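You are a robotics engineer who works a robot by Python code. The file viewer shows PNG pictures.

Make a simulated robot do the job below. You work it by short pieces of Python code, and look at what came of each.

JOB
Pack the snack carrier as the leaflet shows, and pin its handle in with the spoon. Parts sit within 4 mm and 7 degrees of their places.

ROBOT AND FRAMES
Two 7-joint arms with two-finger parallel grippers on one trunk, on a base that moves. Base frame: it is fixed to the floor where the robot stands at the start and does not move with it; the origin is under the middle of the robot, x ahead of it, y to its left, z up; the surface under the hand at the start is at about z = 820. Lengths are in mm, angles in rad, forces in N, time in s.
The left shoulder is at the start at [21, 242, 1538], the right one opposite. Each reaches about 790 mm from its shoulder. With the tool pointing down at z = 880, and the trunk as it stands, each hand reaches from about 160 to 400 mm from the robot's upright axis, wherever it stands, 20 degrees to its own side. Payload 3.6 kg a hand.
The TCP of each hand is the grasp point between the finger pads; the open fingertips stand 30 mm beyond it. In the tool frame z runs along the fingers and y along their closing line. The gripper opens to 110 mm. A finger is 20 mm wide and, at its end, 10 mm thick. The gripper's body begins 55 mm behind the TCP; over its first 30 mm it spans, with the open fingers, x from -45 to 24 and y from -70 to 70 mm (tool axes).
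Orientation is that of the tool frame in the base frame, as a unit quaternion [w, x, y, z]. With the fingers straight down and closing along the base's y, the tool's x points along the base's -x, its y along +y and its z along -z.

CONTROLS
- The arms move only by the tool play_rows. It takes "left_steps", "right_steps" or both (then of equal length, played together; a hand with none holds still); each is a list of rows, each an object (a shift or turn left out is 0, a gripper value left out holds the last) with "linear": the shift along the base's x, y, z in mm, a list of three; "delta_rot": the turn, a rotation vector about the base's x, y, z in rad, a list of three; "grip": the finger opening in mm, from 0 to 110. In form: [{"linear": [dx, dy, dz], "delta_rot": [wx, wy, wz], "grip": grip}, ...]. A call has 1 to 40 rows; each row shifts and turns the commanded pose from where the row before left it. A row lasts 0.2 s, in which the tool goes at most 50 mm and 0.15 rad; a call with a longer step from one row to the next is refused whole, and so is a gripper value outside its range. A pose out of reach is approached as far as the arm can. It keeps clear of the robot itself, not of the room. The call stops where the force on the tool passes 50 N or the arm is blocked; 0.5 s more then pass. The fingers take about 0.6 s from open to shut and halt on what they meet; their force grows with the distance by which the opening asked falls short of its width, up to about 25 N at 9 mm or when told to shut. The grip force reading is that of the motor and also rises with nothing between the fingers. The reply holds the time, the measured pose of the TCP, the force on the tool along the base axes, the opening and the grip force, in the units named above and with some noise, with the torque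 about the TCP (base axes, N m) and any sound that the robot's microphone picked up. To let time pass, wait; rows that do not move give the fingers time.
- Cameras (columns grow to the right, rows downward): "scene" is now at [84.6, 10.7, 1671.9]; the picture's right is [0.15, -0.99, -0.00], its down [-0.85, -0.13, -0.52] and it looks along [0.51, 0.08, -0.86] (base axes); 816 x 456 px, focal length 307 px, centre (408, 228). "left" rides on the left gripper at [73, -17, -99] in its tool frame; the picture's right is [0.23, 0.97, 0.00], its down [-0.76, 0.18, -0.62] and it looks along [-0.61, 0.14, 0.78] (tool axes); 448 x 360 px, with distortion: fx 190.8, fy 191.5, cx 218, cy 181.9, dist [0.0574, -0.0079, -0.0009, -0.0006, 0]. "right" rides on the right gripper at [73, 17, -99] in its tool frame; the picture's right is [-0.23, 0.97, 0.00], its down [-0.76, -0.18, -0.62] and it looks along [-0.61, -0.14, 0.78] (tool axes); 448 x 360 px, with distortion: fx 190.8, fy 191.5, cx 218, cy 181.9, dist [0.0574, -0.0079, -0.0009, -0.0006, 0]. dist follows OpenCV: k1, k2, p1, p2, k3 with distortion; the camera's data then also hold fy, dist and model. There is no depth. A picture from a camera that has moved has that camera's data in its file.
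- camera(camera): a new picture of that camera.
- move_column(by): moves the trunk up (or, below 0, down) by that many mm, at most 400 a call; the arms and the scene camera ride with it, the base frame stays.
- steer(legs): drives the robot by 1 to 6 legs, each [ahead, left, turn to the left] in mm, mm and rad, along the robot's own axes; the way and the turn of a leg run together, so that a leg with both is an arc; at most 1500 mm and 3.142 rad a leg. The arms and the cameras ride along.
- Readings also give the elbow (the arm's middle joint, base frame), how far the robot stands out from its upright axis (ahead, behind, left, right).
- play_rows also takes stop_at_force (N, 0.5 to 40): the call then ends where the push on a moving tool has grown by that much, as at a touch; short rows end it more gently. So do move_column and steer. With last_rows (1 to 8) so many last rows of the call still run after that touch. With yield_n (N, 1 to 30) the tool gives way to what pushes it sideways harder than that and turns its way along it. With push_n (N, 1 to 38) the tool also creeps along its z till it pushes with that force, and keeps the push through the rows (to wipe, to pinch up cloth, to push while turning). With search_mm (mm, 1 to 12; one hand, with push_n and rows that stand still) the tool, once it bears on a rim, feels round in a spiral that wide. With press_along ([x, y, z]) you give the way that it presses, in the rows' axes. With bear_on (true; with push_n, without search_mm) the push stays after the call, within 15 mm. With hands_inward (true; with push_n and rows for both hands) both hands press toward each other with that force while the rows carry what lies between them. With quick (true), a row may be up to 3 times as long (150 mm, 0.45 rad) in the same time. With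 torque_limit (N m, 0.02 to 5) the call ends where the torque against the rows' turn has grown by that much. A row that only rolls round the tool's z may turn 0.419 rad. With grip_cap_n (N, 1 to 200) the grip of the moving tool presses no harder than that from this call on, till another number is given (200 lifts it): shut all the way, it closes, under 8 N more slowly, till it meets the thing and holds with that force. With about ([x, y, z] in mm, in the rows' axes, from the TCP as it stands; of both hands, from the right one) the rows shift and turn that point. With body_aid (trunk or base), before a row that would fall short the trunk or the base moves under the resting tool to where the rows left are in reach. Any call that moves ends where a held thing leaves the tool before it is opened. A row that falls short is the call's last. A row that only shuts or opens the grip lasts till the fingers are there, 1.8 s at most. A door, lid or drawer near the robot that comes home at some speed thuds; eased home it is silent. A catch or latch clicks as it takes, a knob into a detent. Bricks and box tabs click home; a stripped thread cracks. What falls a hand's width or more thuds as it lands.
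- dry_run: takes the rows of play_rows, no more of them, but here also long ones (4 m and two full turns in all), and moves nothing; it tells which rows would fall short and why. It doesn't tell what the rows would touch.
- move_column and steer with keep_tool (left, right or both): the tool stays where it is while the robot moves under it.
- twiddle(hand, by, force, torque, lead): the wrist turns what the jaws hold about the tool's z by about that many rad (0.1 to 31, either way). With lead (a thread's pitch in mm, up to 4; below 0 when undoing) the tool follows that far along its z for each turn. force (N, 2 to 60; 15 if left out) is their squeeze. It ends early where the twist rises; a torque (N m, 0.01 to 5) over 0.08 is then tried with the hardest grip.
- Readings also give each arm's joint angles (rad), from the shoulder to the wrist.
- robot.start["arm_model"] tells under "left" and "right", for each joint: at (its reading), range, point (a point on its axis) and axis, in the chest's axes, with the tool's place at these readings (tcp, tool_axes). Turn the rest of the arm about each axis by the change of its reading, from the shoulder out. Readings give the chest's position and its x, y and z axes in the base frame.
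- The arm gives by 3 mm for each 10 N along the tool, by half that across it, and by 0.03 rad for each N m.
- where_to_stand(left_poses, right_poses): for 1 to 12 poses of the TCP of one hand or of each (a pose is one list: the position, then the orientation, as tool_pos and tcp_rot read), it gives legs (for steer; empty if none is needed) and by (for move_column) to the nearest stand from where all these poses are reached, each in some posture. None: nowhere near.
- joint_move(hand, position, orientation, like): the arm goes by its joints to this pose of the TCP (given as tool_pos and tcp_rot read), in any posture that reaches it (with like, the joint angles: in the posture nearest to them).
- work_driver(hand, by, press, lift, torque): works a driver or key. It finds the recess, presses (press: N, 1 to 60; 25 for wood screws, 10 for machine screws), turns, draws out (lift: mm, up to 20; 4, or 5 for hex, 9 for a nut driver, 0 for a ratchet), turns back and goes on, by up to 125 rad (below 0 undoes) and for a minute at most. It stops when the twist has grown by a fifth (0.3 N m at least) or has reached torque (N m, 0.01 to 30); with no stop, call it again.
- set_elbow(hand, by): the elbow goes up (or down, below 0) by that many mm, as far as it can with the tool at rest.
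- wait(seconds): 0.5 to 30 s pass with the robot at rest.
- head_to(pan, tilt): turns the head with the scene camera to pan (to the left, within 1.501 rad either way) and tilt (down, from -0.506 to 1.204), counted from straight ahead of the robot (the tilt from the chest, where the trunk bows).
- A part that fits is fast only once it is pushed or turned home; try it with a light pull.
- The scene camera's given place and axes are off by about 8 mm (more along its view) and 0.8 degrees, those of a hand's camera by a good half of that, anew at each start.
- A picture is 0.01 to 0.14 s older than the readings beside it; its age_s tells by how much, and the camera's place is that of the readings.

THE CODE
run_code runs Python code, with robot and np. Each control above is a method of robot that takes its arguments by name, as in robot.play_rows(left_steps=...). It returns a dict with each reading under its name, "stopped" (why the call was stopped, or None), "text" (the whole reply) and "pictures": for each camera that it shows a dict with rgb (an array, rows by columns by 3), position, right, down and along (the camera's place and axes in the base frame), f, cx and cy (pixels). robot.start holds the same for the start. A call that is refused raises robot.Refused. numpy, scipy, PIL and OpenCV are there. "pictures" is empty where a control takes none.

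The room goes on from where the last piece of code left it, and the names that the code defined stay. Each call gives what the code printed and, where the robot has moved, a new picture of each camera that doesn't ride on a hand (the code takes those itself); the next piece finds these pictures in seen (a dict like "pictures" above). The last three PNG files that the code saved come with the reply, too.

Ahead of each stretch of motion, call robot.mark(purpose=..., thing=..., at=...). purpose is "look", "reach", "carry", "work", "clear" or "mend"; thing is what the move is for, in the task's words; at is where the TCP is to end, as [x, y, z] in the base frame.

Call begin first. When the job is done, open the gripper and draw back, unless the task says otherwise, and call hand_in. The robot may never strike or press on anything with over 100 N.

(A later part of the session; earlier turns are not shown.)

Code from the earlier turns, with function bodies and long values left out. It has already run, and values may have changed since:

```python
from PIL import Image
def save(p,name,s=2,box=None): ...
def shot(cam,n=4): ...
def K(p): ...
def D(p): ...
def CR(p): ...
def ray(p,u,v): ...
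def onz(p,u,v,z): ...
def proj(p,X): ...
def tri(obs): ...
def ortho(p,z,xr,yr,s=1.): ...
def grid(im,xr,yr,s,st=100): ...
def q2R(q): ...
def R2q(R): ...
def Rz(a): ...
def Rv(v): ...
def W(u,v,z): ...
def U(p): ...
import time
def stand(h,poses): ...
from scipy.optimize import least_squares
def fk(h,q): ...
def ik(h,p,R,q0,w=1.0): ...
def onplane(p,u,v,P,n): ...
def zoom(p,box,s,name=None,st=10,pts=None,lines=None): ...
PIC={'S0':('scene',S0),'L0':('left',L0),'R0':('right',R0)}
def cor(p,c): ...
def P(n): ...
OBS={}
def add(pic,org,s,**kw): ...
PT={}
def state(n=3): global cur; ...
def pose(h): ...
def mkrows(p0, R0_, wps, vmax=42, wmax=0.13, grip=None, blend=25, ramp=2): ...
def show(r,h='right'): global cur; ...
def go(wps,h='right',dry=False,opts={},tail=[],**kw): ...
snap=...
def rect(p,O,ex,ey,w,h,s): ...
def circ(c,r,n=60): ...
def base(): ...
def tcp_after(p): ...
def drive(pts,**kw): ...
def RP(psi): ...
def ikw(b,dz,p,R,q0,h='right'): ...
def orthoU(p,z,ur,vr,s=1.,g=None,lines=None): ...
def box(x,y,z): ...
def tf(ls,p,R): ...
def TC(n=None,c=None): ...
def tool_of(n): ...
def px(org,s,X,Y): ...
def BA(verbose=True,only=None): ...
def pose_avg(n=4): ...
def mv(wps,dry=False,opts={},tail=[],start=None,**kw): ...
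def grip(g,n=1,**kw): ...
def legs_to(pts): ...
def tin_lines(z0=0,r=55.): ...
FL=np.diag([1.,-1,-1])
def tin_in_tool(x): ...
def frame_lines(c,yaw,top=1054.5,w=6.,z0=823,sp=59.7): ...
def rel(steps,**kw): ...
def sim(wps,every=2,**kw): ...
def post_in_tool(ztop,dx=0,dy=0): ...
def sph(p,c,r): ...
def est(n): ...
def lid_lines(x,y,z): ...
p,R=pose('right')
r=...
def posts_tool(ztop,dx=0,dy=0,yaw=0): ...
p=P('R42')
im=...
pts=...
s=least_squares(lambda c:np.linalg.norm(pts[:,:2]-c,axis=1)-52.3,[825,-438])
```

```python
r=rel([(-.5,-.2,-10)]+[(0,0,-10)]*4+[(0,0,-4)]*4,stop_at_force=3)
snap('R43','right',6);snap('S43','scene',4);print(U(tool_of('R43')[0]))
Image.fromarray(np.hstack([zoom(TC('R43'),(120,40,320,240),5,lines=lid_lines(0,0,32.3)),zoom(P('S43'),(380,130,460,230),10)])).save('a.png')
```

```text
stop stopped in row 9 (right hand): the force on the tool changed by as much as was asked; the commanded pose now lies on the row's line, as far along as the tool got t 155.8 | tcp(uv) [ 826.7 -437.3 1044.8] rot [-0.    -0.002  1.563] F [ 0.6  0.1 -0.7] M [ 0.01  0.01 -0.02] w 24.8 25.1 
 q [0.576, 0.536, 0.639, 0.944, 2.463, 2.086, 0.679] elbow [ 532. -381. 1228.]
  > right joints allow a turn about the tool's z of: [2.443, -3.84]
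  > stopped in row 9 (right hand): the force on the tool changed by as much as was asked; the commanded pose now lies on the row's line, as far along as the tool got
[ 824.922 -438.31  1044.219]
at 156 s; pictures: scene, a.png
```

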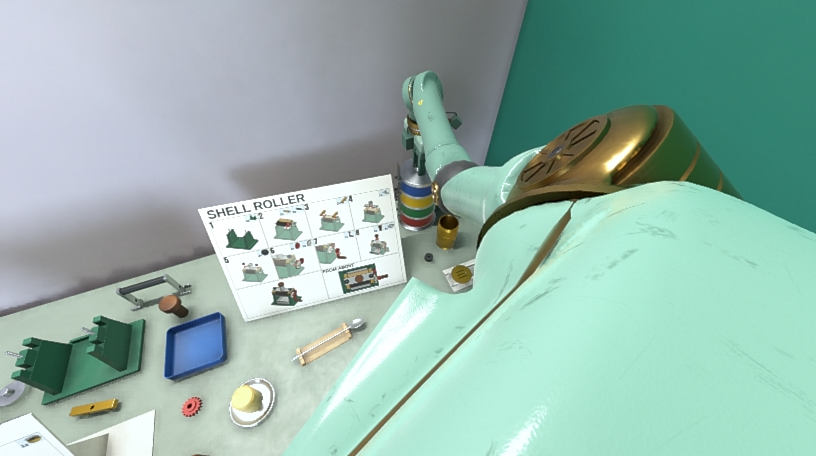

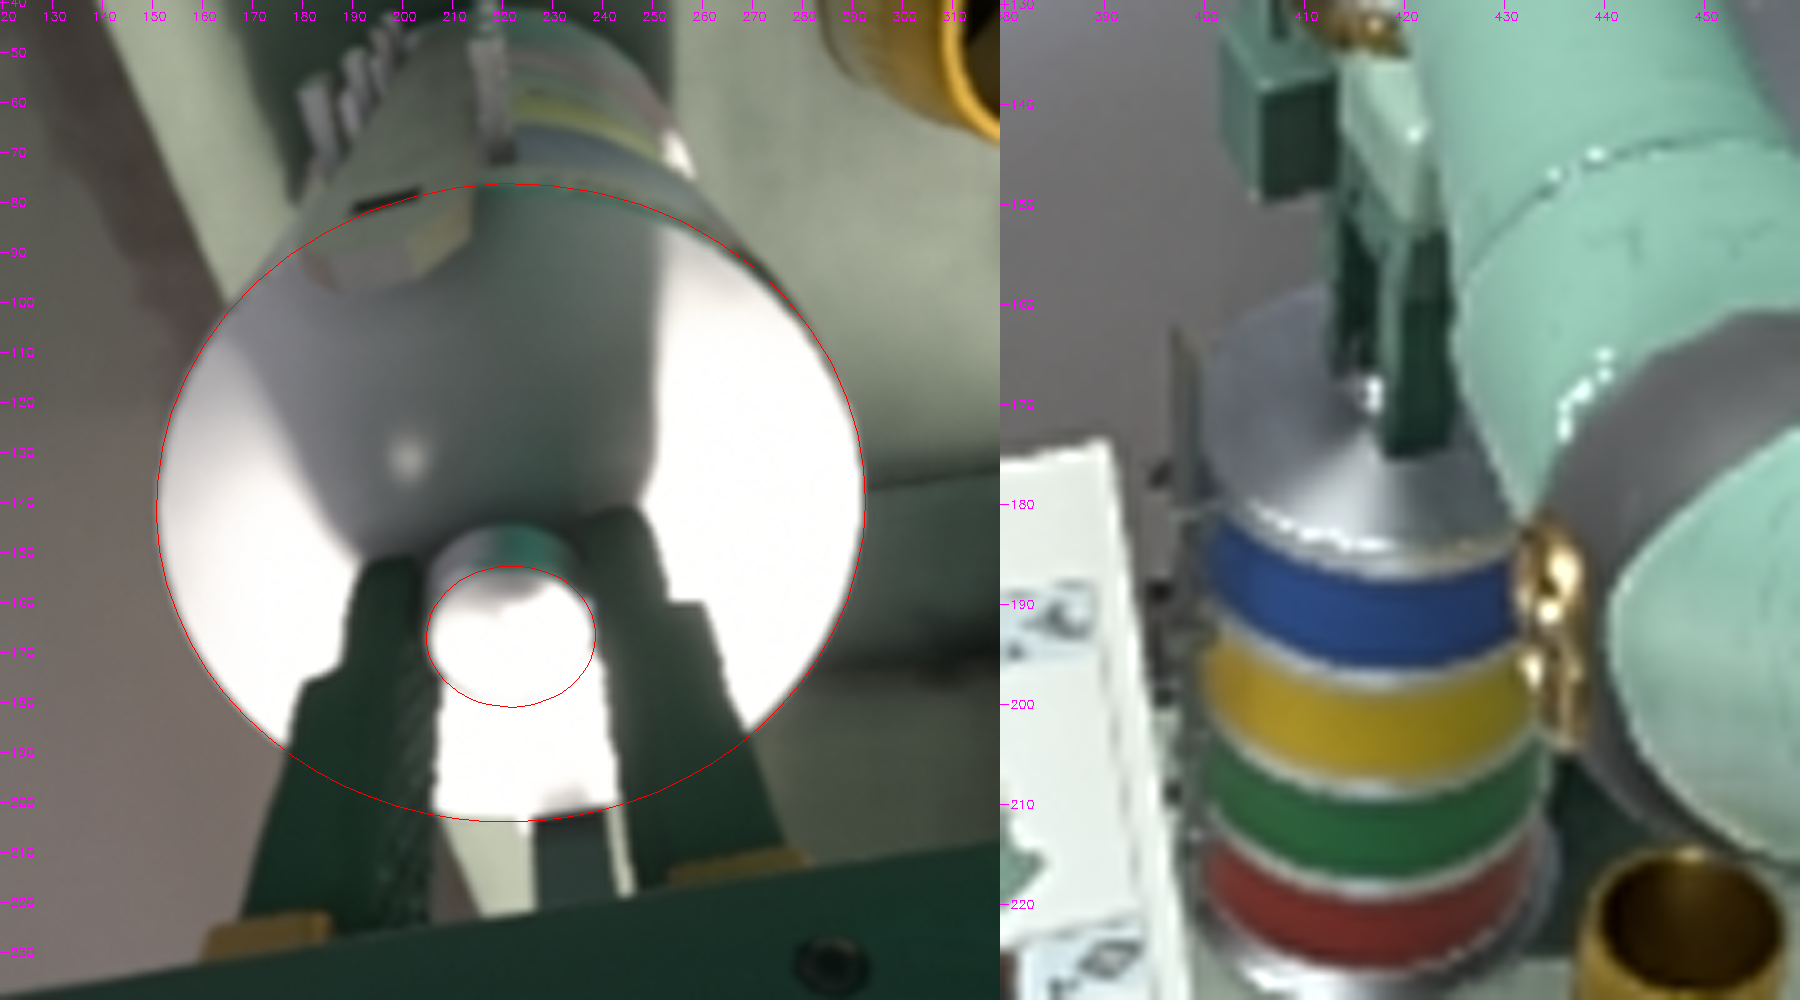

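```python
robot.mark(purpose='clear',thing='lid',at=W(800,-438,1160).round().tolist())
r=rel([(0,0,0,None,42)])
snap('R44','right',6)
r=mv([(W(825,-438,1100),RP(1.56)),(W(800,-400,1162),RP(1.58))],vmax=36,blend=15)
snap('R45','right',6);snap('S45','scene',6)
Hc=W(790,275,855)
ims=[]
for n in('S1','S2','R2','S13','S29','S45'):
    c=proj(P(n),Hc)[0].astype(int);x0=max(c[0]-55,0);y0=c[1]-40;print(n,x0,y0);ims.append(zoom(P(n),(x0,y0,x0+110,y0+80),8))
Image.fromarray(np.vstack([np.hstack(ims[:2]),np.hstack(ims[2:4])])).save('a.png');Image.fromarray(np.hstack(ims[4:])).save('b.png')
zoom(P('R45'),(120,0,320,200),5,'c.png');
```

```text
stop None t 157.1 | tcp(uv) [ 824.5 -438.6 1045. ] rot [ 0.002 -0.     1.563] F [ 0.2 -0.2  0.2] M [-0.   -0.01  0.02] w 41.7 0.1 
 q [0.565, 0.534, 0.639, 0.96, 2.461, 2.101, 0.672] elbow [ 530. -381. 1226.]
  > left_mean force: [0.2, -0.13, -0.02]
  > right_mean force: [-0.11, 0.21, -0.08]
  > right joints allow a turn about the tool's z of: [2.443, -3.84]
stop None t 158.8 | tcp(uv) [ 798.7 -398.8 1162. ] rot [-0.007  0.001  1.573] F [-0.2 -0.5  0.2] M [ 0.03 -0.01 -0.01] w 41.7 0.0 
 q [0.438, 0.735, 0.33, 1.405, 2.416, 2.808, 0.529] elbow [ 524. -438. 1244.]
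  > right joints allow a turn about the tool's z of: [2.618, -3.84]
S1 257 135
S2 470 149
R2 183 152
S13 12 271
S29 38 279
S45 106 253
at 159 s; pictures: scene, a.png, b.png, c.png
```

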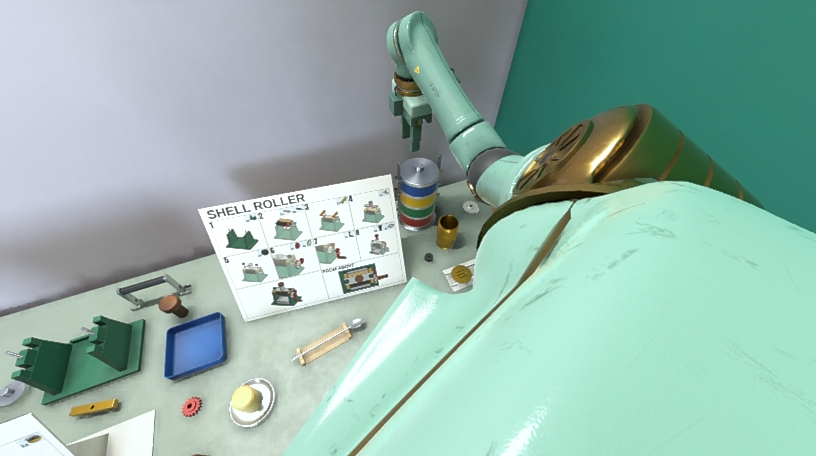

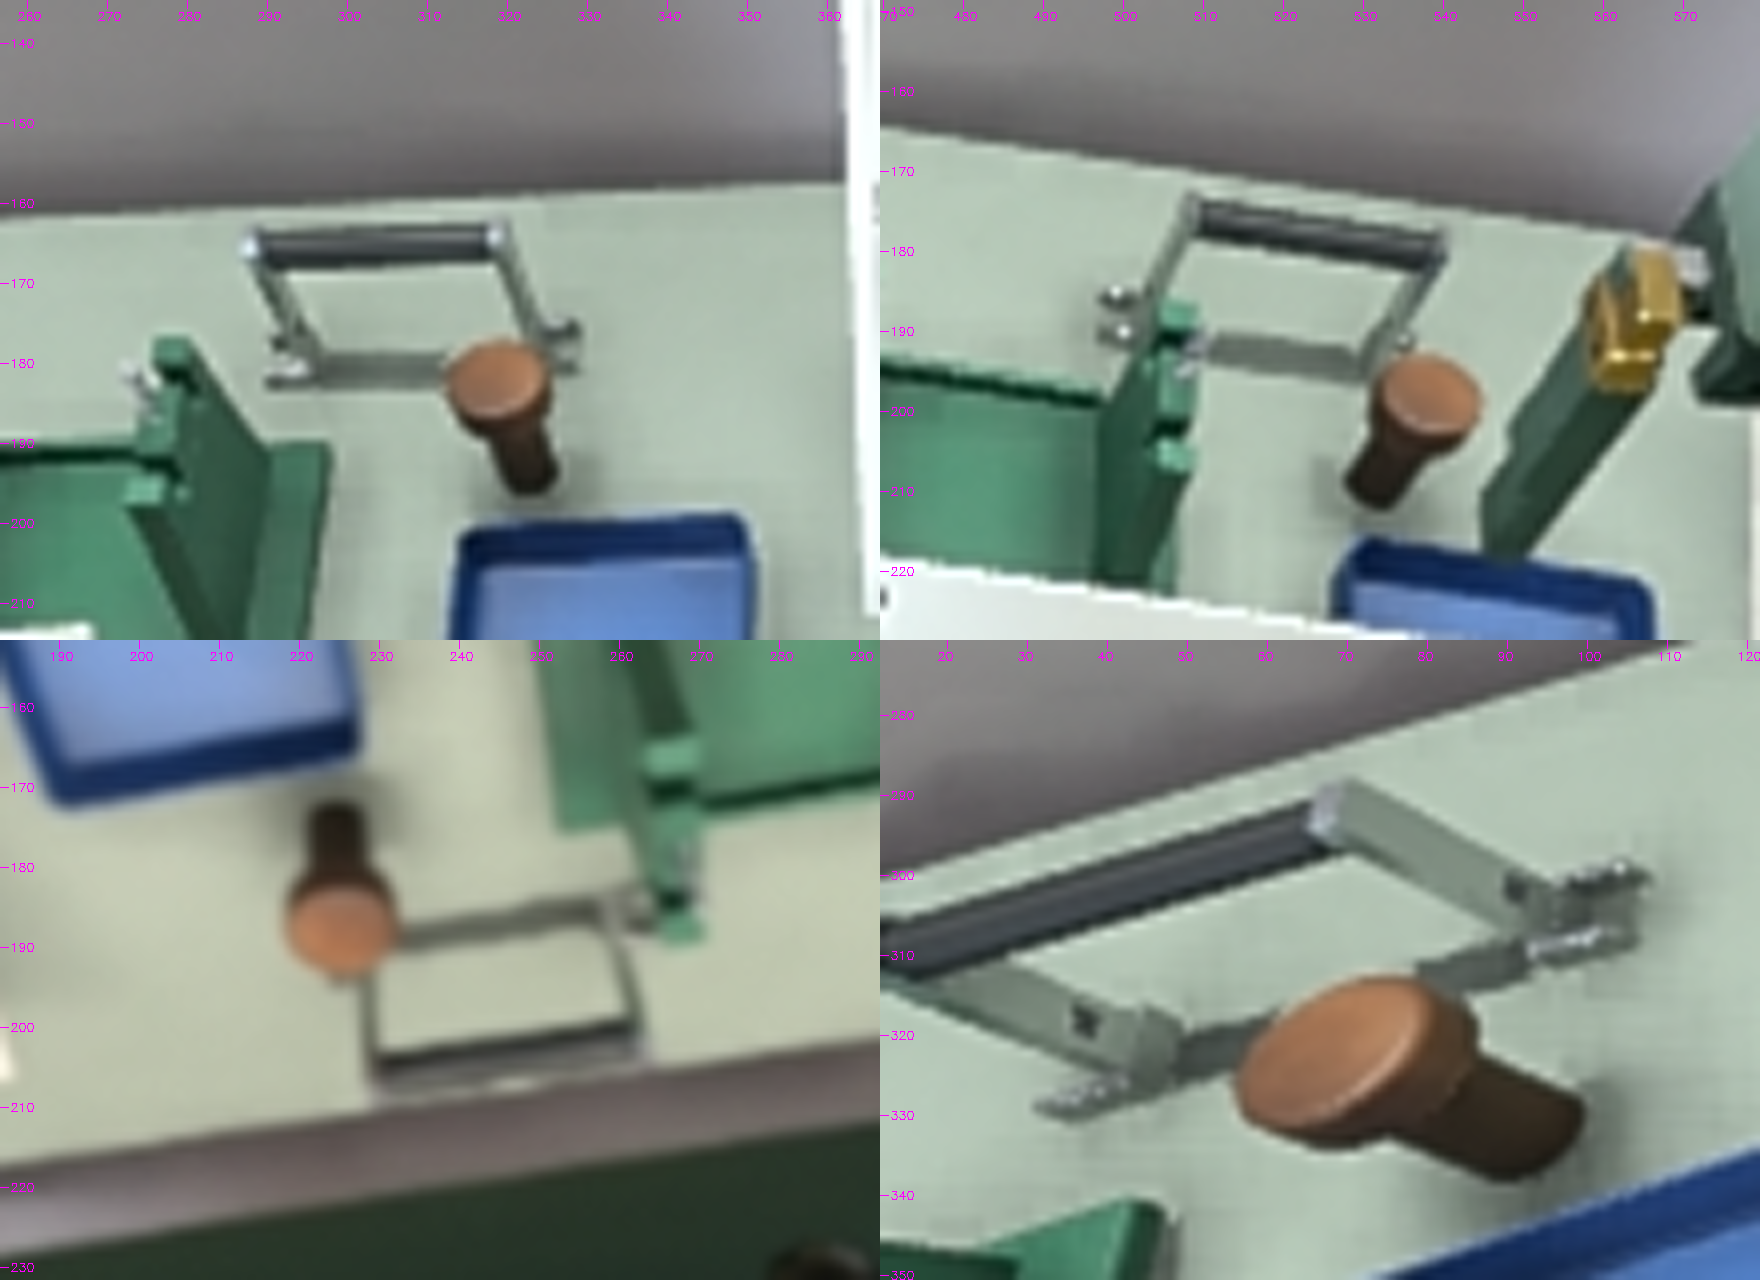

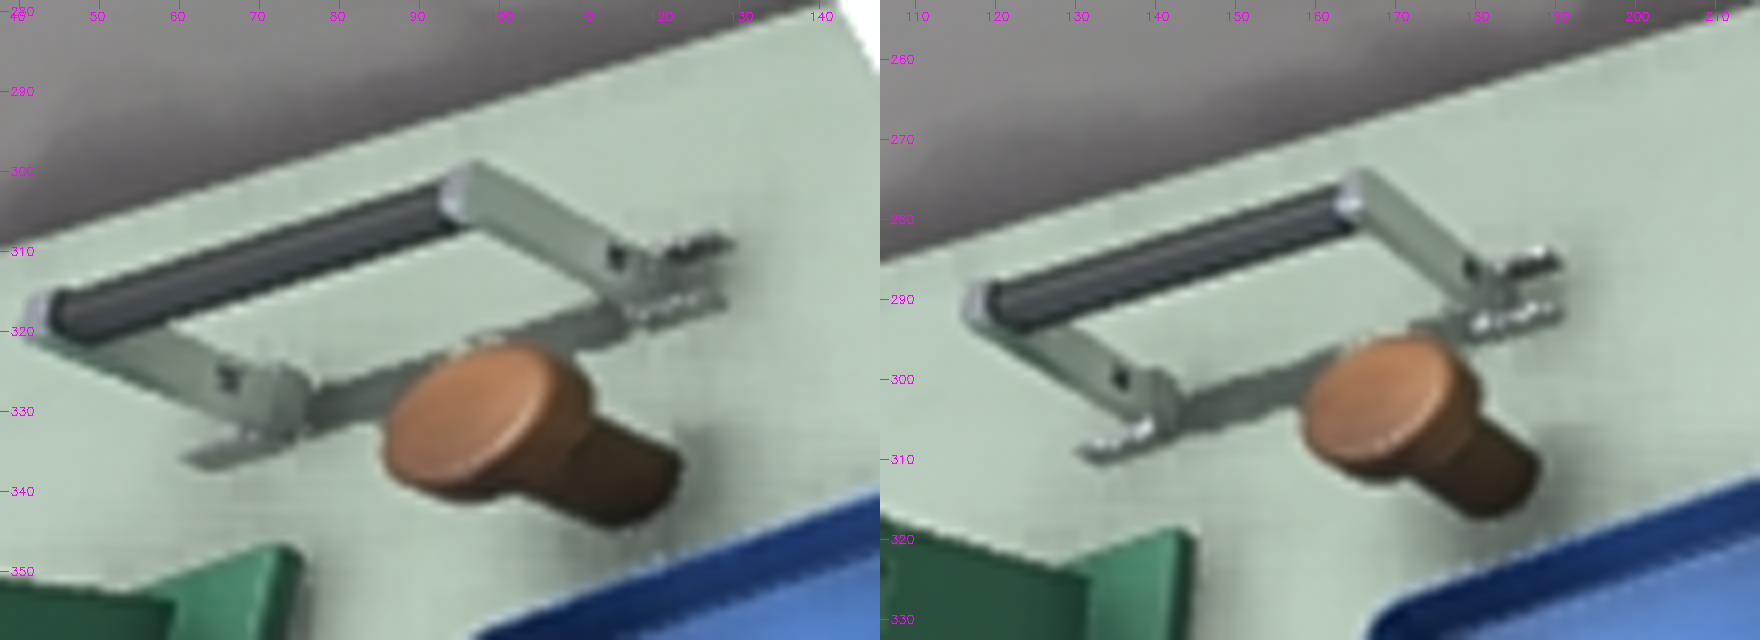

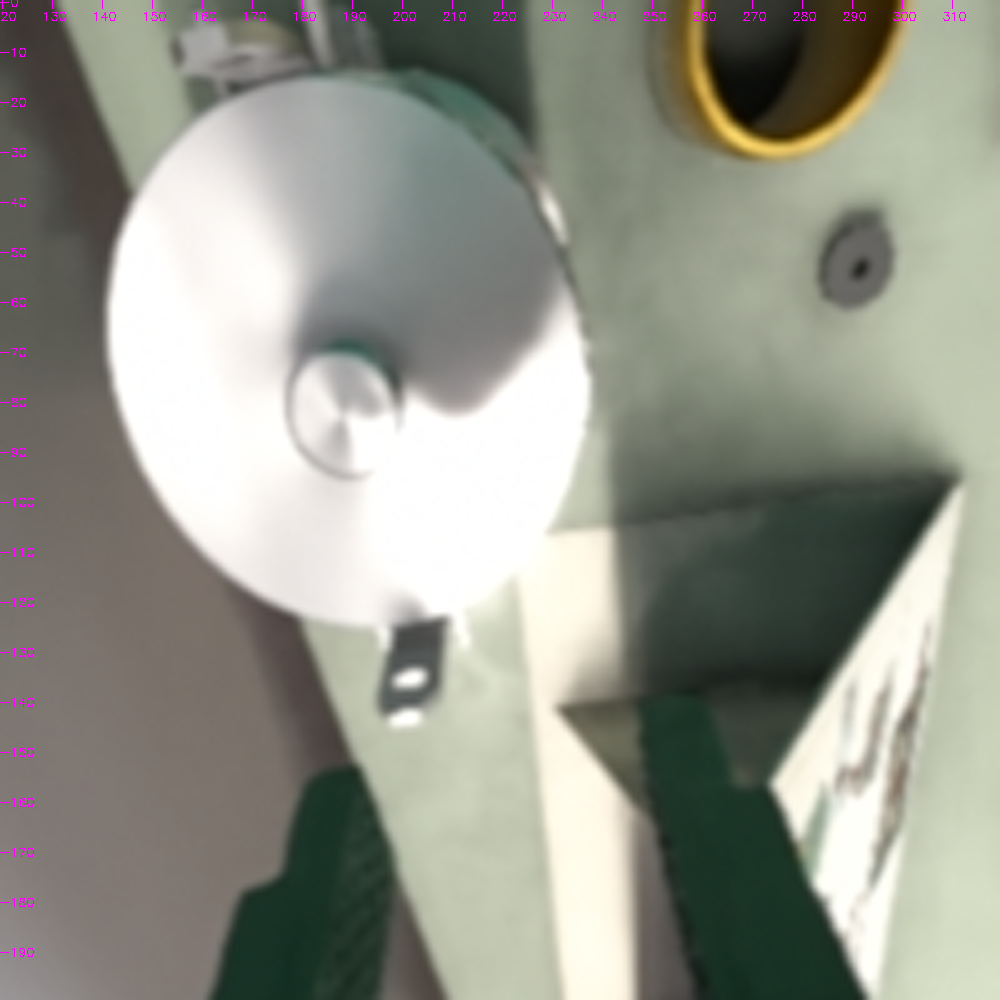

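```python
add('S1',(257,135),8,HtL=(250,243),HtR=(497,232),push=(497,378),cheek=(173,346))
add('S2',(470,149),8,HtL=(1193-880,206),HtR=(1440-880,243),push=(1432-880,392),cheek=(1180-880,312))
add('R2',(183,152),8,push=(344,932-640),cheek=(682,932-640))
add('S13',(12,271),8,HtR=(1328-880,805-640),HhL=(1086-880,1021-640),HhR=(1517-880,887-640),push=(1335-880,1053-640))
add('S29',(38,279),8,HtL=(42,308),HtR=(458,188),HhL=(229,377),HhR=(617,257),push=(470,411))
add('S45',(106,253),8,HtL=(977-880,297),HtR=(1353-880,192),HhL=(1121-880,376),HhR=(1473-880,268),push=(1378-880,398))
add('R45',(120,0),5,pL=(405,717),k2=(861,269),srbr=(962,480),srTR=(768,785))
for k in('HtL','HtR','HhL','HhR','push','cheek'):
    X,res=tri([(P(n),*uv) for n,uv in OBS[k].items()]);PT[k]=X;print(k,U(X).round(1),[round(float(np.linalg.norm(x)),1) for x in res])
```

```text
HtL [804.  344.3 899.8] [0.6, 0.1, 0.5, 0.5]
HtR [804.5 244.5 899.7] [0.4, 0.1, 0.4, 0.1, 0.0]
HhL [804.5 341.1 843.6] [0.2, 0.1, 0.1]
HhR [803.6 238.7 846.3] [0.1, 0.1, 0.0]
push [739.8 242.4 882.8] [0.1, 0.5, 0.2, 0.5, 0.1, 0.2]
cheek [724.1 353.8 926.5] [0.3, 0.1, 0.4]
at 159 s; pictures: none, as the robot has not moved
```

```python
robot.mark(purpose='reach',thing='handle',at=W(804,293,908).round().tolist())
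drive([(-10,415,.74),(134,522,.75)])
time.sleep(.6)
snap('R46','right',6);snap('S46','scene',6);print(U(tool_of('R46')[0]))
Image.fromarray(np.hstack([orthoU(P('R46'),z,(720,880),(200,380),5,20) for z in(899,830)])).save('a.png')
wp=[(W(804,293,950),RP(1.575)),(W(804,293,907),None)]
mv(wp,dry=True);sim(wp)
```

```text
stop None t 164.2 | tcp(uv) [ 806.8  362.1 1161. ] rot [-0.002 -0.002  1.709] F [-0.1 -0.5  0.2] M [0.01 0.02 0.04] w 41.7 0.0 
 q [0.438, 0.737, 0.328, 1.405, 2.416, 2.81, 0.529] elbow [ 540.  286. 1247.]
base (array([123.115, 527.729,   0.754]), array([ 139.407,  524.052, 1438.7  ,    0.752])) [447.0, 321.0, 609.0, 661.0]
[ 808.357  360.8   1162.038]
9 every row is in reach
0 [ 807.  358. 1149.] [0.43 0.7  0.36 1.4  2.41 2.77 0.54] 0.0 elbow [ 546.  288. 1232.]
2 [ 806.  339. 1089.] [0.41 0.56 0.54 1.31 2.4  2.49 0.61] 0.0 elbow [ 527.  314. 1205.]
4 [ 805.  315. 1017.] [0.42 0.46 0.71 1.13 2.46 2.13 0.73] 0.0 elbow [ 516.  335. 1193.]
6 [804. 294. 945.] [0.48 0.46 0.84 0.81 2.54 1.73 0.86] 0.0 elbow [ 526.  340. 1201.]
8 [804. 293. 907.] [0.56 0.52 0.89 0.51 2.58 1.46 0.96] 0.0 elbow [ 546.  337. 1220.]
at 164 s; pictures: scene, a.png
```

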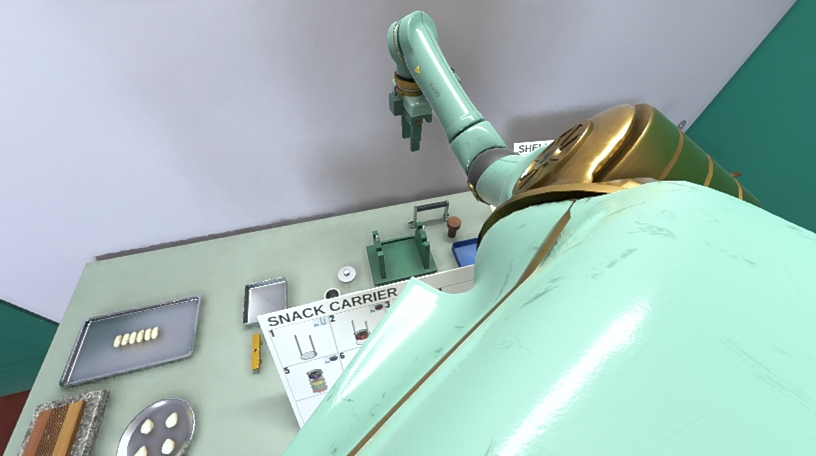

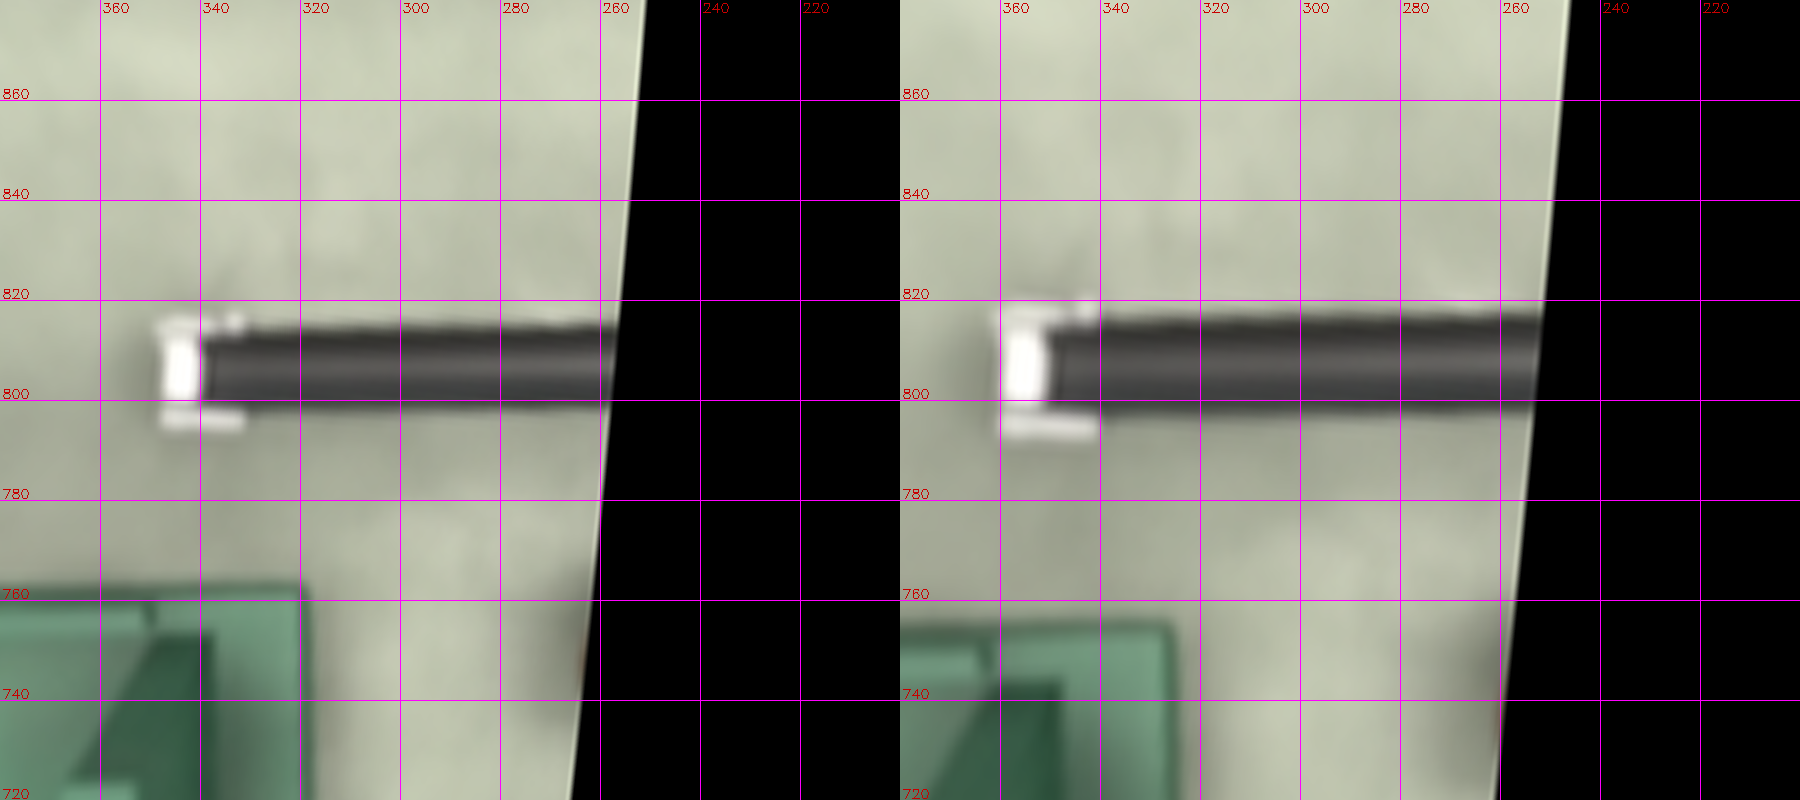

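```python
r=mv([(W(806,294,942),RP(1.579))],vmax=38,start=tool_of('R46'))
snap('R47','right',6);print(U(tool_of('R47')[0]))
Image.fromarray(np.hstack([orthoU(P('R47'),z,(760,850),(210,380),5,20) for z in(899,830)])).save('a.png')
zoom(P('R47'),(130,30,310,230),6,'b.png');
```

```text
stop None t 167.0 | tcp(uv) [807.1 295.4 943.2] rot [ 0.002 -0.     1.582] F [-0.7 -0.  -0.9] M [0.02 0.02 0.01] w 41.7 0.0 
 q [0.522, 0.468, 0.888, 0.742, 2.501, 1.681, 0.859] elbow [ 527.  347. 1212.]
  > right joints allow a turn about the tool's z of: [2.269, -4.014]
[806.34  295.786 942.896]
at 167 s; pictures: scene, a.png, b.png
```

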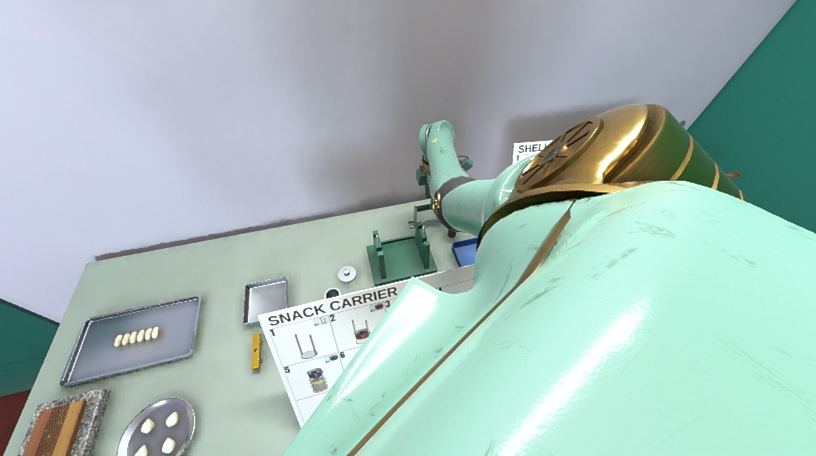

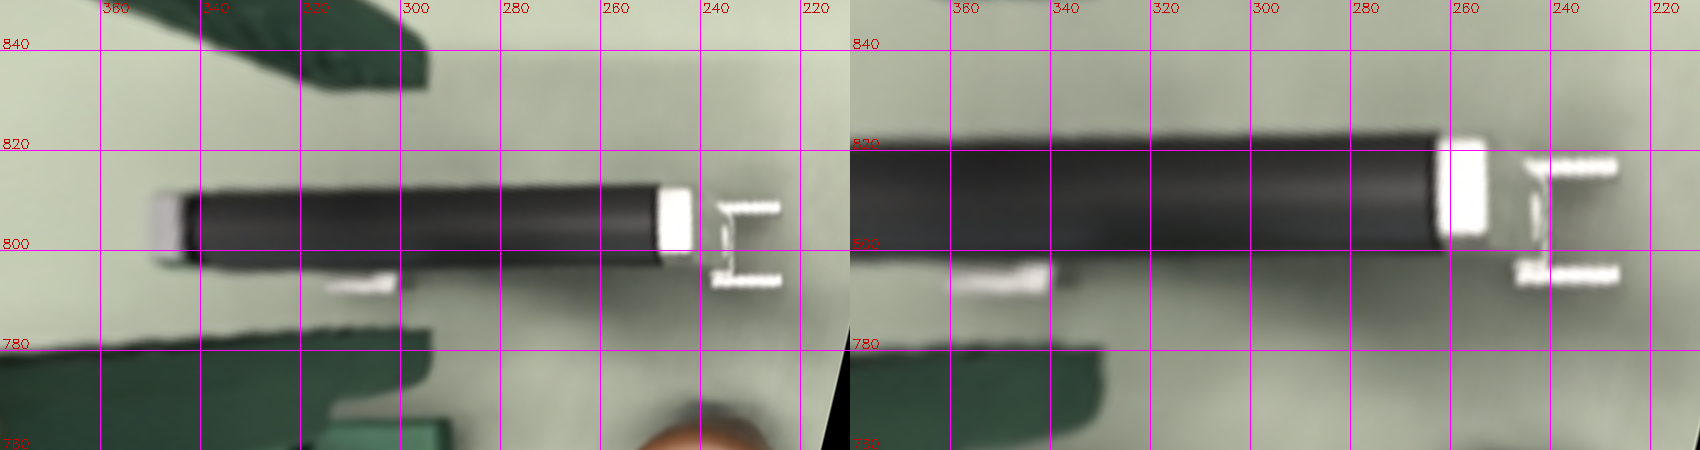

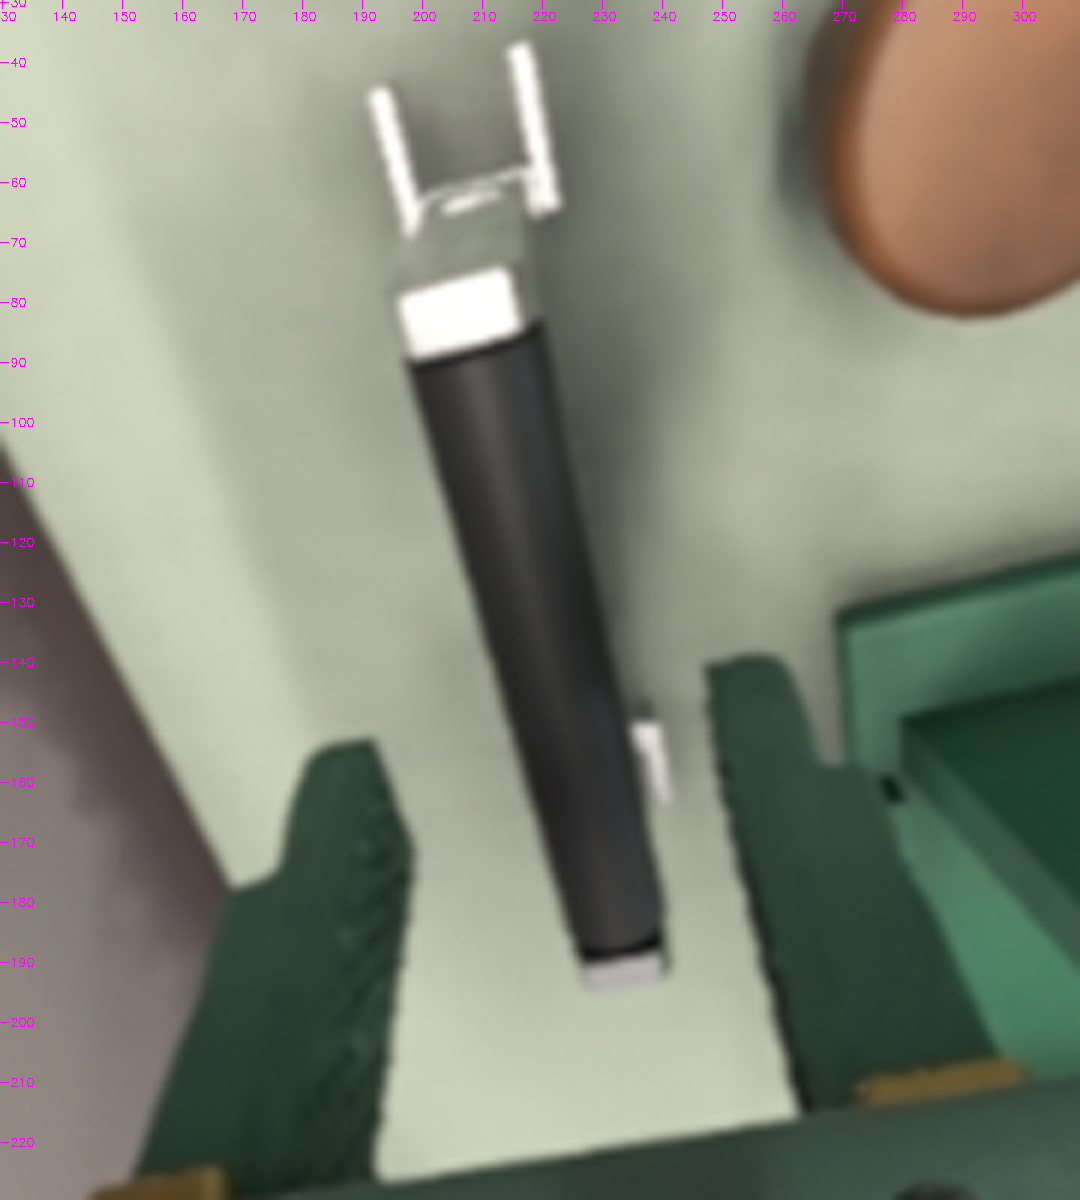

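```python
r=rel([(-.8,-1,-9,.002,26),(0,0,-14),(0,0,-8),(0,0,-4)])
snap('R48','right',6);print(U(tool_of('R48')[0]))
def handle_lines():
    L=[]
    for s in(-1,1):
        L+=box([s*47,s*53.6],[-6.5,6.5],[8,80])
        for t in(-1,1): L+=box([s*47,s*67.3],[t*9.2,t*12.2],[0,8])
        L+=box([s*53.6,s*53.6],[-3.5,3.5],[22.5,29.5])
    return L
def handle_in_tool(x,y,zf,rv=(0,0,0)): return tf(handle_lines(),np.array([x,y,zf]),Rv(rv)@FL)
zoom(TC('R48'),(150,40,290,230),6,'b.png',lines=handle_in_tool(0,0,est('R48')[0][2]-820));
```

```text
stop None t 168.3 | tcp(uv) [806.6 292.3 905.7] rot [0.002 0.002 1.582] F [0.7 0.4 0. ] M [-0.01  0.02  0.  ] w 25.6 0.0 
 q [0.632, 0.546, 1.025, 0.387, 2.45, 1.372, 0.956] elbow [ 550.  341. 1243.]
  > right joints allow a turn about the tool's z of: [2.094, -4.014]
[803.087 292.098 906.506]
at 168 s; pictures: scene, b.png
```

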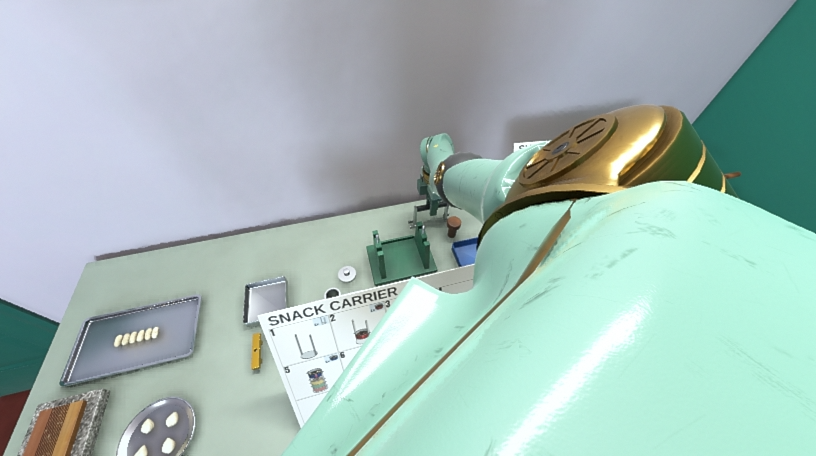

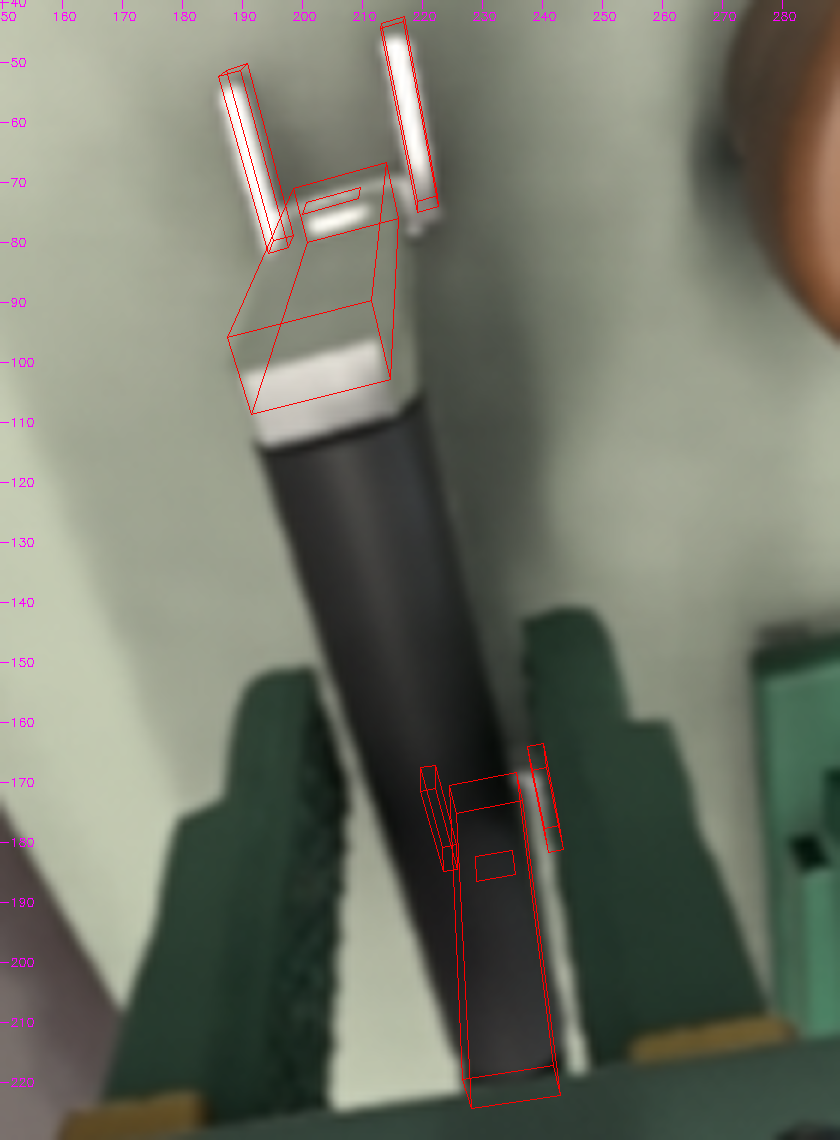

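```python
r=robot.play_rows(right_steps=[dict(grip=0),dict(grip=0)]);show(r)
assert 12<r['right_width']<18 and r['right_finger_force']>20
snap('R49','right',4)
robot.mark(purpose='carry',thing='handle',at=W(825,-440,1098).round().tolist())
p,R=pose('right')
r=mv([(p+W(0,0,70),R),(W(785,475,1204),RP(1.70))],vmax=40,blend=25)
assert r['stopped'] is None and r['right_elbow'][2]>1165
snap('R50','right',4)
Image.fromarray(np.hstack([zoom(TC(n),(160,40,280,230),5,lines=handle_in_tool(-1.7,0,86)) for n in('R48','R49','R50')])).save('a.png')
```

```text
stop None t 169.2 | tcp(uv) [806.4 292.5 906. ] rot [0.    0.002 1.581] F [-0.4 -0.2  1.5] M [-0.    0.04  0.02] w 17.0 25.3 
 q [0.627, 0.539, 1.025, 0.403, 2.449, 1.379, 0.953] elbow [ 547.  343. 1238.]
  > left_mean force: [0.11, 0.06, 0.05]
  > right_mean force: [-0.24, 0.12, 1.35]
  > right joints allow a turn about the tool's z of: [2.094, -4.014]
stop None t 172.0 | tcp(uv) [ 780.3  478.6 1204.8] rot [-0.002 -0.002  1.702] F [ 0.2  0.2 -0.4] M [0.   0.02 0.02] w 17.0 25.1 
 q [0.651, 0.801, -0.122, 1.504, 2.637, 2.89, 0.908] elbow [ 572.  308. 1280.]
  > right joints allow a turn about the tool's z of: [2.094, -4.014]
at 172 s; pictures: scene, a.png
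```

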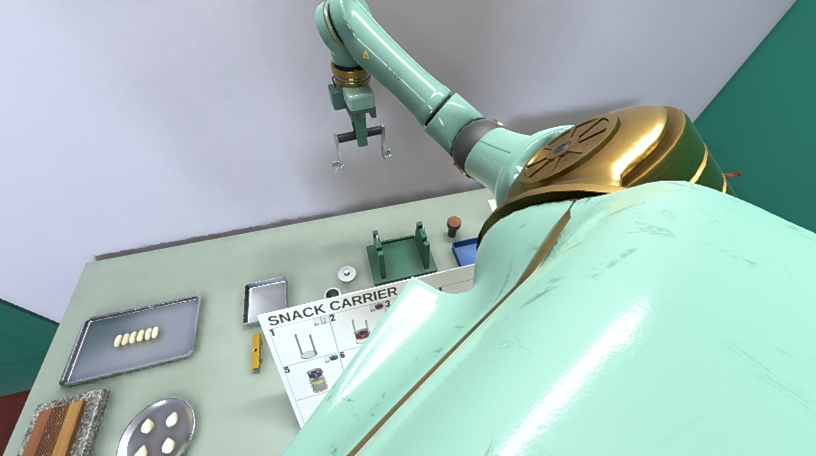

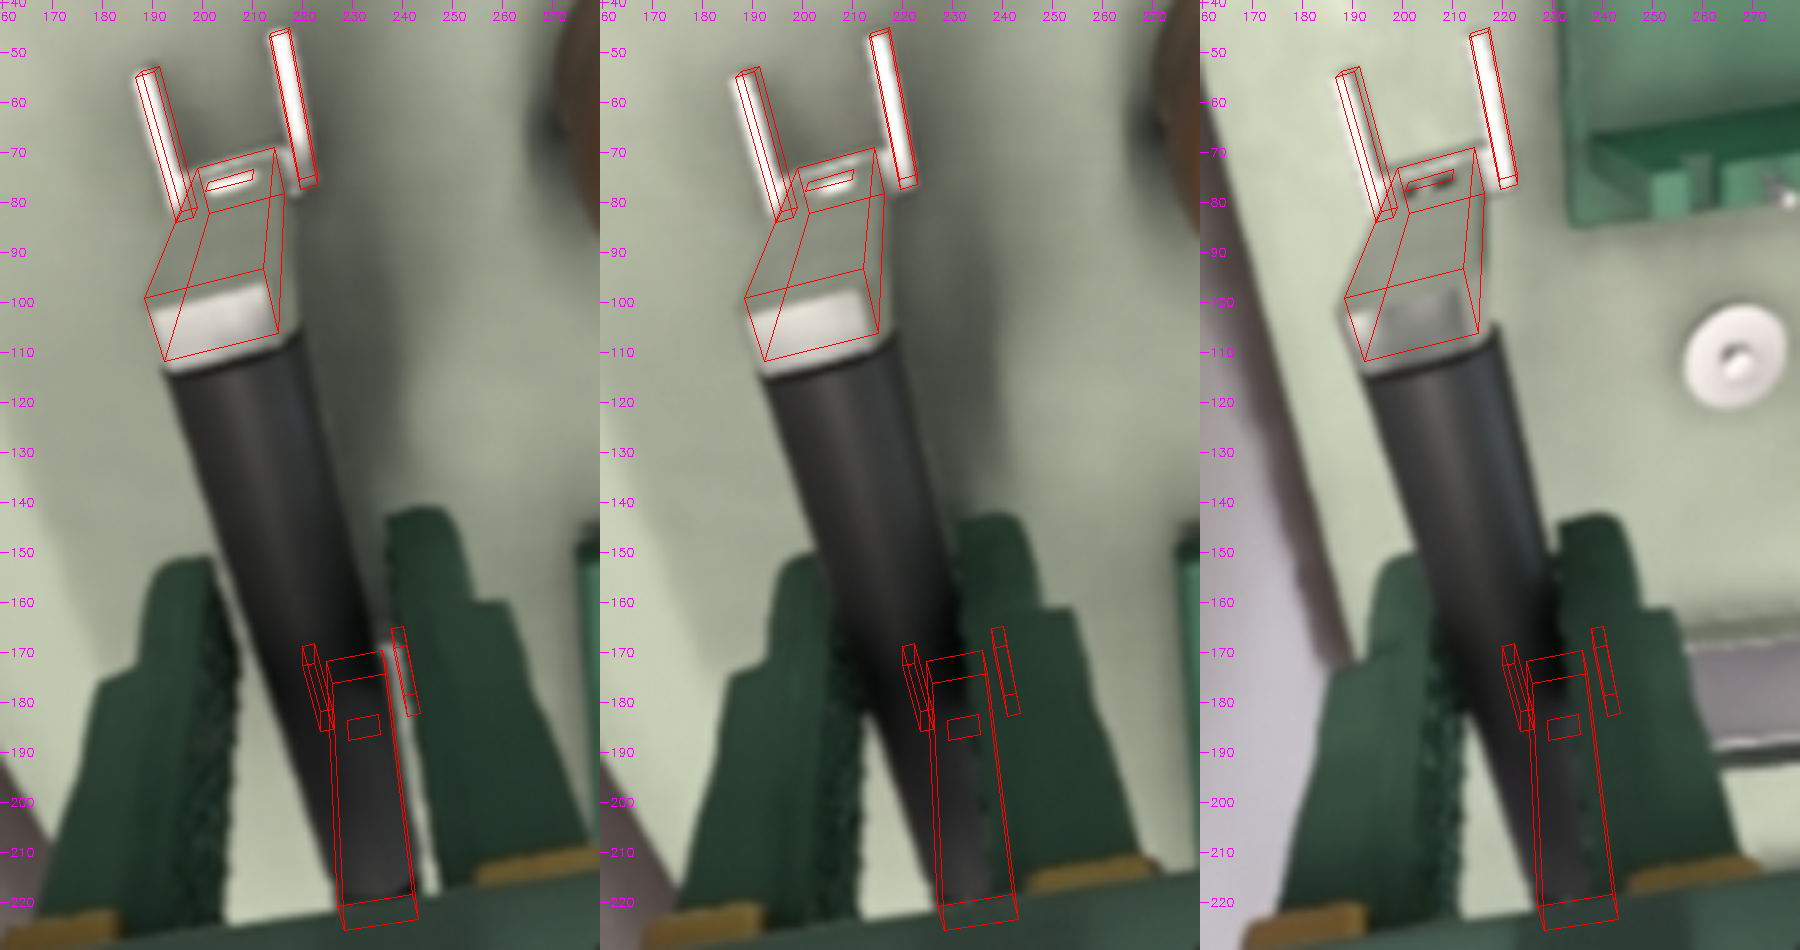

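```python
def wall_line(n):
    im=PIC[n][1]['rgb'].astype(float);g=(im[...,1]-im[...,0]);out=[]
    for z in(950,1050,1150,1250):
        c=proj(P(n),W(950,-745,z))[0];r_=int(round(c[1]));x0=int(c[0])-14
        if not(0<r_<455 and 0<x0<785): continue
        s=g[r_,x0:x0+29];m=(s[:3].mean()+s[-3:].mean())/2
        if s[-3:].mean()-s[:3].mean()<30: continue
        i=np.argmax(s>m);out.append((x0+i-1+(m-s[i-1])/(s[i]-s[i-1]),r_))
    return out
A_=[];b_=[]
for n in('S1','S11','S13','S18','S19','S24','S33','S40','S26','S4'):
    for uv in wall_line(n):
        d=U(ray(P(n),*uv))[:2];d/=np.linalg.norm(d);nn=np.array([-d[1],d[0]]);A_.append(nn);b_.append(nn@U(P(n)['position'])[:2])
x=np.linalg.lstsq(np.array(A_),np.array(b_),rcond=None)[0];print('room corner',x,(np.array(A_)@x-b_).round(1))
for b in((152,-290,.6),(152,-340,.6),(152,-290,.75)):
    print(b);q=np.array([.4,.6,.2,1.2,2.5,2.3,-2.5])
    for v,z,ps in((-524,1061,4.70),(-600,1061,4.70),(-670,1061,4.70)):
        q,e,pts=ikw((b[0]+18,b[1]+2,b[2]),-101,W(825,v,z),RP(ps),q);print(v,q,round(e,1),pts[3])
    q,e,pts=ikw((b[0]+18,b[1]+2,b[2]),-101,W(552,-157,860),RP(4.87),np.array([0,-.1,-.2,1.4,2.4,1.7,-1.3]));print('pick',q,round(e,1),pts[3])
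```

```text
room corner [ 945.43  -753.439] [ 0.3  0.  -0.3 -0.3  0.1  0.1 -0.2 -0.2  0.3 -0.  -0.2 -0.2  0.1  0.3 -0.1 -0.2 -0.3 -0.  -0.  -0.1  0.2 -0.1 -0.1  0.   0.2 -0.2 -0.   0.7  0.   0.1  0.1
  0.1  0.  -0.3]
(152, -290, 0.6)
-524 [ 0.487  0.521  0.4    1.131  2.566  2.246 -2.323] 0.0 [ 537.756 -529.277 1215.72 ]
-600 [ 0.45   0.624  0.507  1.038  2.634  2.177 -2.424] 0.0 [ 538.852 -563.173 1227.779]
-670 [ 0.467  0.729  0.597  0.86   2.691  2.058 -2.509] 0.0 [ 546.954 -589.615 1250.093]
pick [ 0.263 -0.192 -0.161  1.022  2.532  1.571 -1.348] 0.0 [ 374.72  -362.929 1149.917]
(152, -340, 0.6)
-524 [ 0.531  0.452  0.332  1.146  2.522  2.264 -2.253] 0.0 [ 539.582 -553.479 1212.88 ]
-600 [ 0.47   0.556  0.436  1.109  2.591  2.228 -2.357] 0.0 [ 537.474 -591.681 1218.768]
-670 [ 0.448  0.652  0.534  0.998  2.652  2.149 -2.449] 0.0 [ 540.282 -621.22  1232.803]
pick [ 0.44  -0.277 -0.134  0.717  2.529  1.429 -1.222] 0.0 [ 398.982 -366.127 1179.149]
(152, -290, 0.75)
-524 [ 0.257  0.588  0.619  1.28   2.585  2.33  -2.37 ] 0.0 [ 539.908 -529.344 1201.262]
-600 [ 0.199  0.671  0.76   1.172  2.651  2.251 -2.477] 0.0 [ 540.755 -559.653 1214.23 ]
-670 [ 0.185  0.768  0.88   0.989  2.707  2.133 -2.569] 0.0 [ 549.252 -583.435 1235.498]
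pick [ 0.152 -0.109 -0.101  1.207  2.556  1.641 -1.335] 0.0 [ 379.17  -372.986 1135.431]
at 172 s; pictures: none, as the robot has not moved
```

```python
drive([(-12,420,.73),(147,-283,.6)])
time.sleep(.6)
snap('R51','right',6);print(U(tool_of('R51')[0]))
r=mv([(W(826,-439.5,1185),RP(1.558)),(W(826,-439.5,1153),None)],vmax=18,blend=8,ramp=1,start=est('R51'))
snap('R52','right',8);snap('S52','scene',6);print(U(tool_of('R52')[0]))
zt=est('R52')[0][2]-1057
Image.fromarray(np.hstack([zoom(TC('R52'),(165,25,250,105),10),zoom(TC('R52'),(165,25,250,105),10,lines=posts_tool(zt,-1.7))])).save('a.png')
zoom(P('S52'),(325,125,425,225),10,'b.png');
```

```text
stop None t 178.8 | tcp(uv) [ 787.4 -433.3 1206.2] rot [-0.002  0.     1.545] F [ 0.5 -0.2 -1.3] M [-0.02 -0.01  0.  ] w 17.0 25.0 
 q [0.649, 0.803, -0.122, 1.506, 2.637, 2.892, 0.908] elbow [ 553. -569. 1280.]
base (array([ 146.485, -283.668,    0.592]), array([ 160.847, -286.32 , 1438.5  ,    0.595])) [507.0, 309.0, 611.0, 555.0]
[ 786.981 -433.429 1203.876]
stop None t 181.1 | tcp(uv) [ 828.5 -443.2 1152.8] rot [0.002 0.002 1.555] F [ 0.1  0.4 -0.7] M [-0.04 -0.   -0.01] w 17.0 24.9 
 q [0.691, 0.616, 0.042, 1.225, 2.562, 2.588, 0.878] elbow [ 553. -520. 1257.]
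  > right joints allow a turn about the tool's z of: [2.618, -4.014]
[ 825.667 -441.13  1152.129]
at 181 s; pictures: scene, a.png, b.png
```

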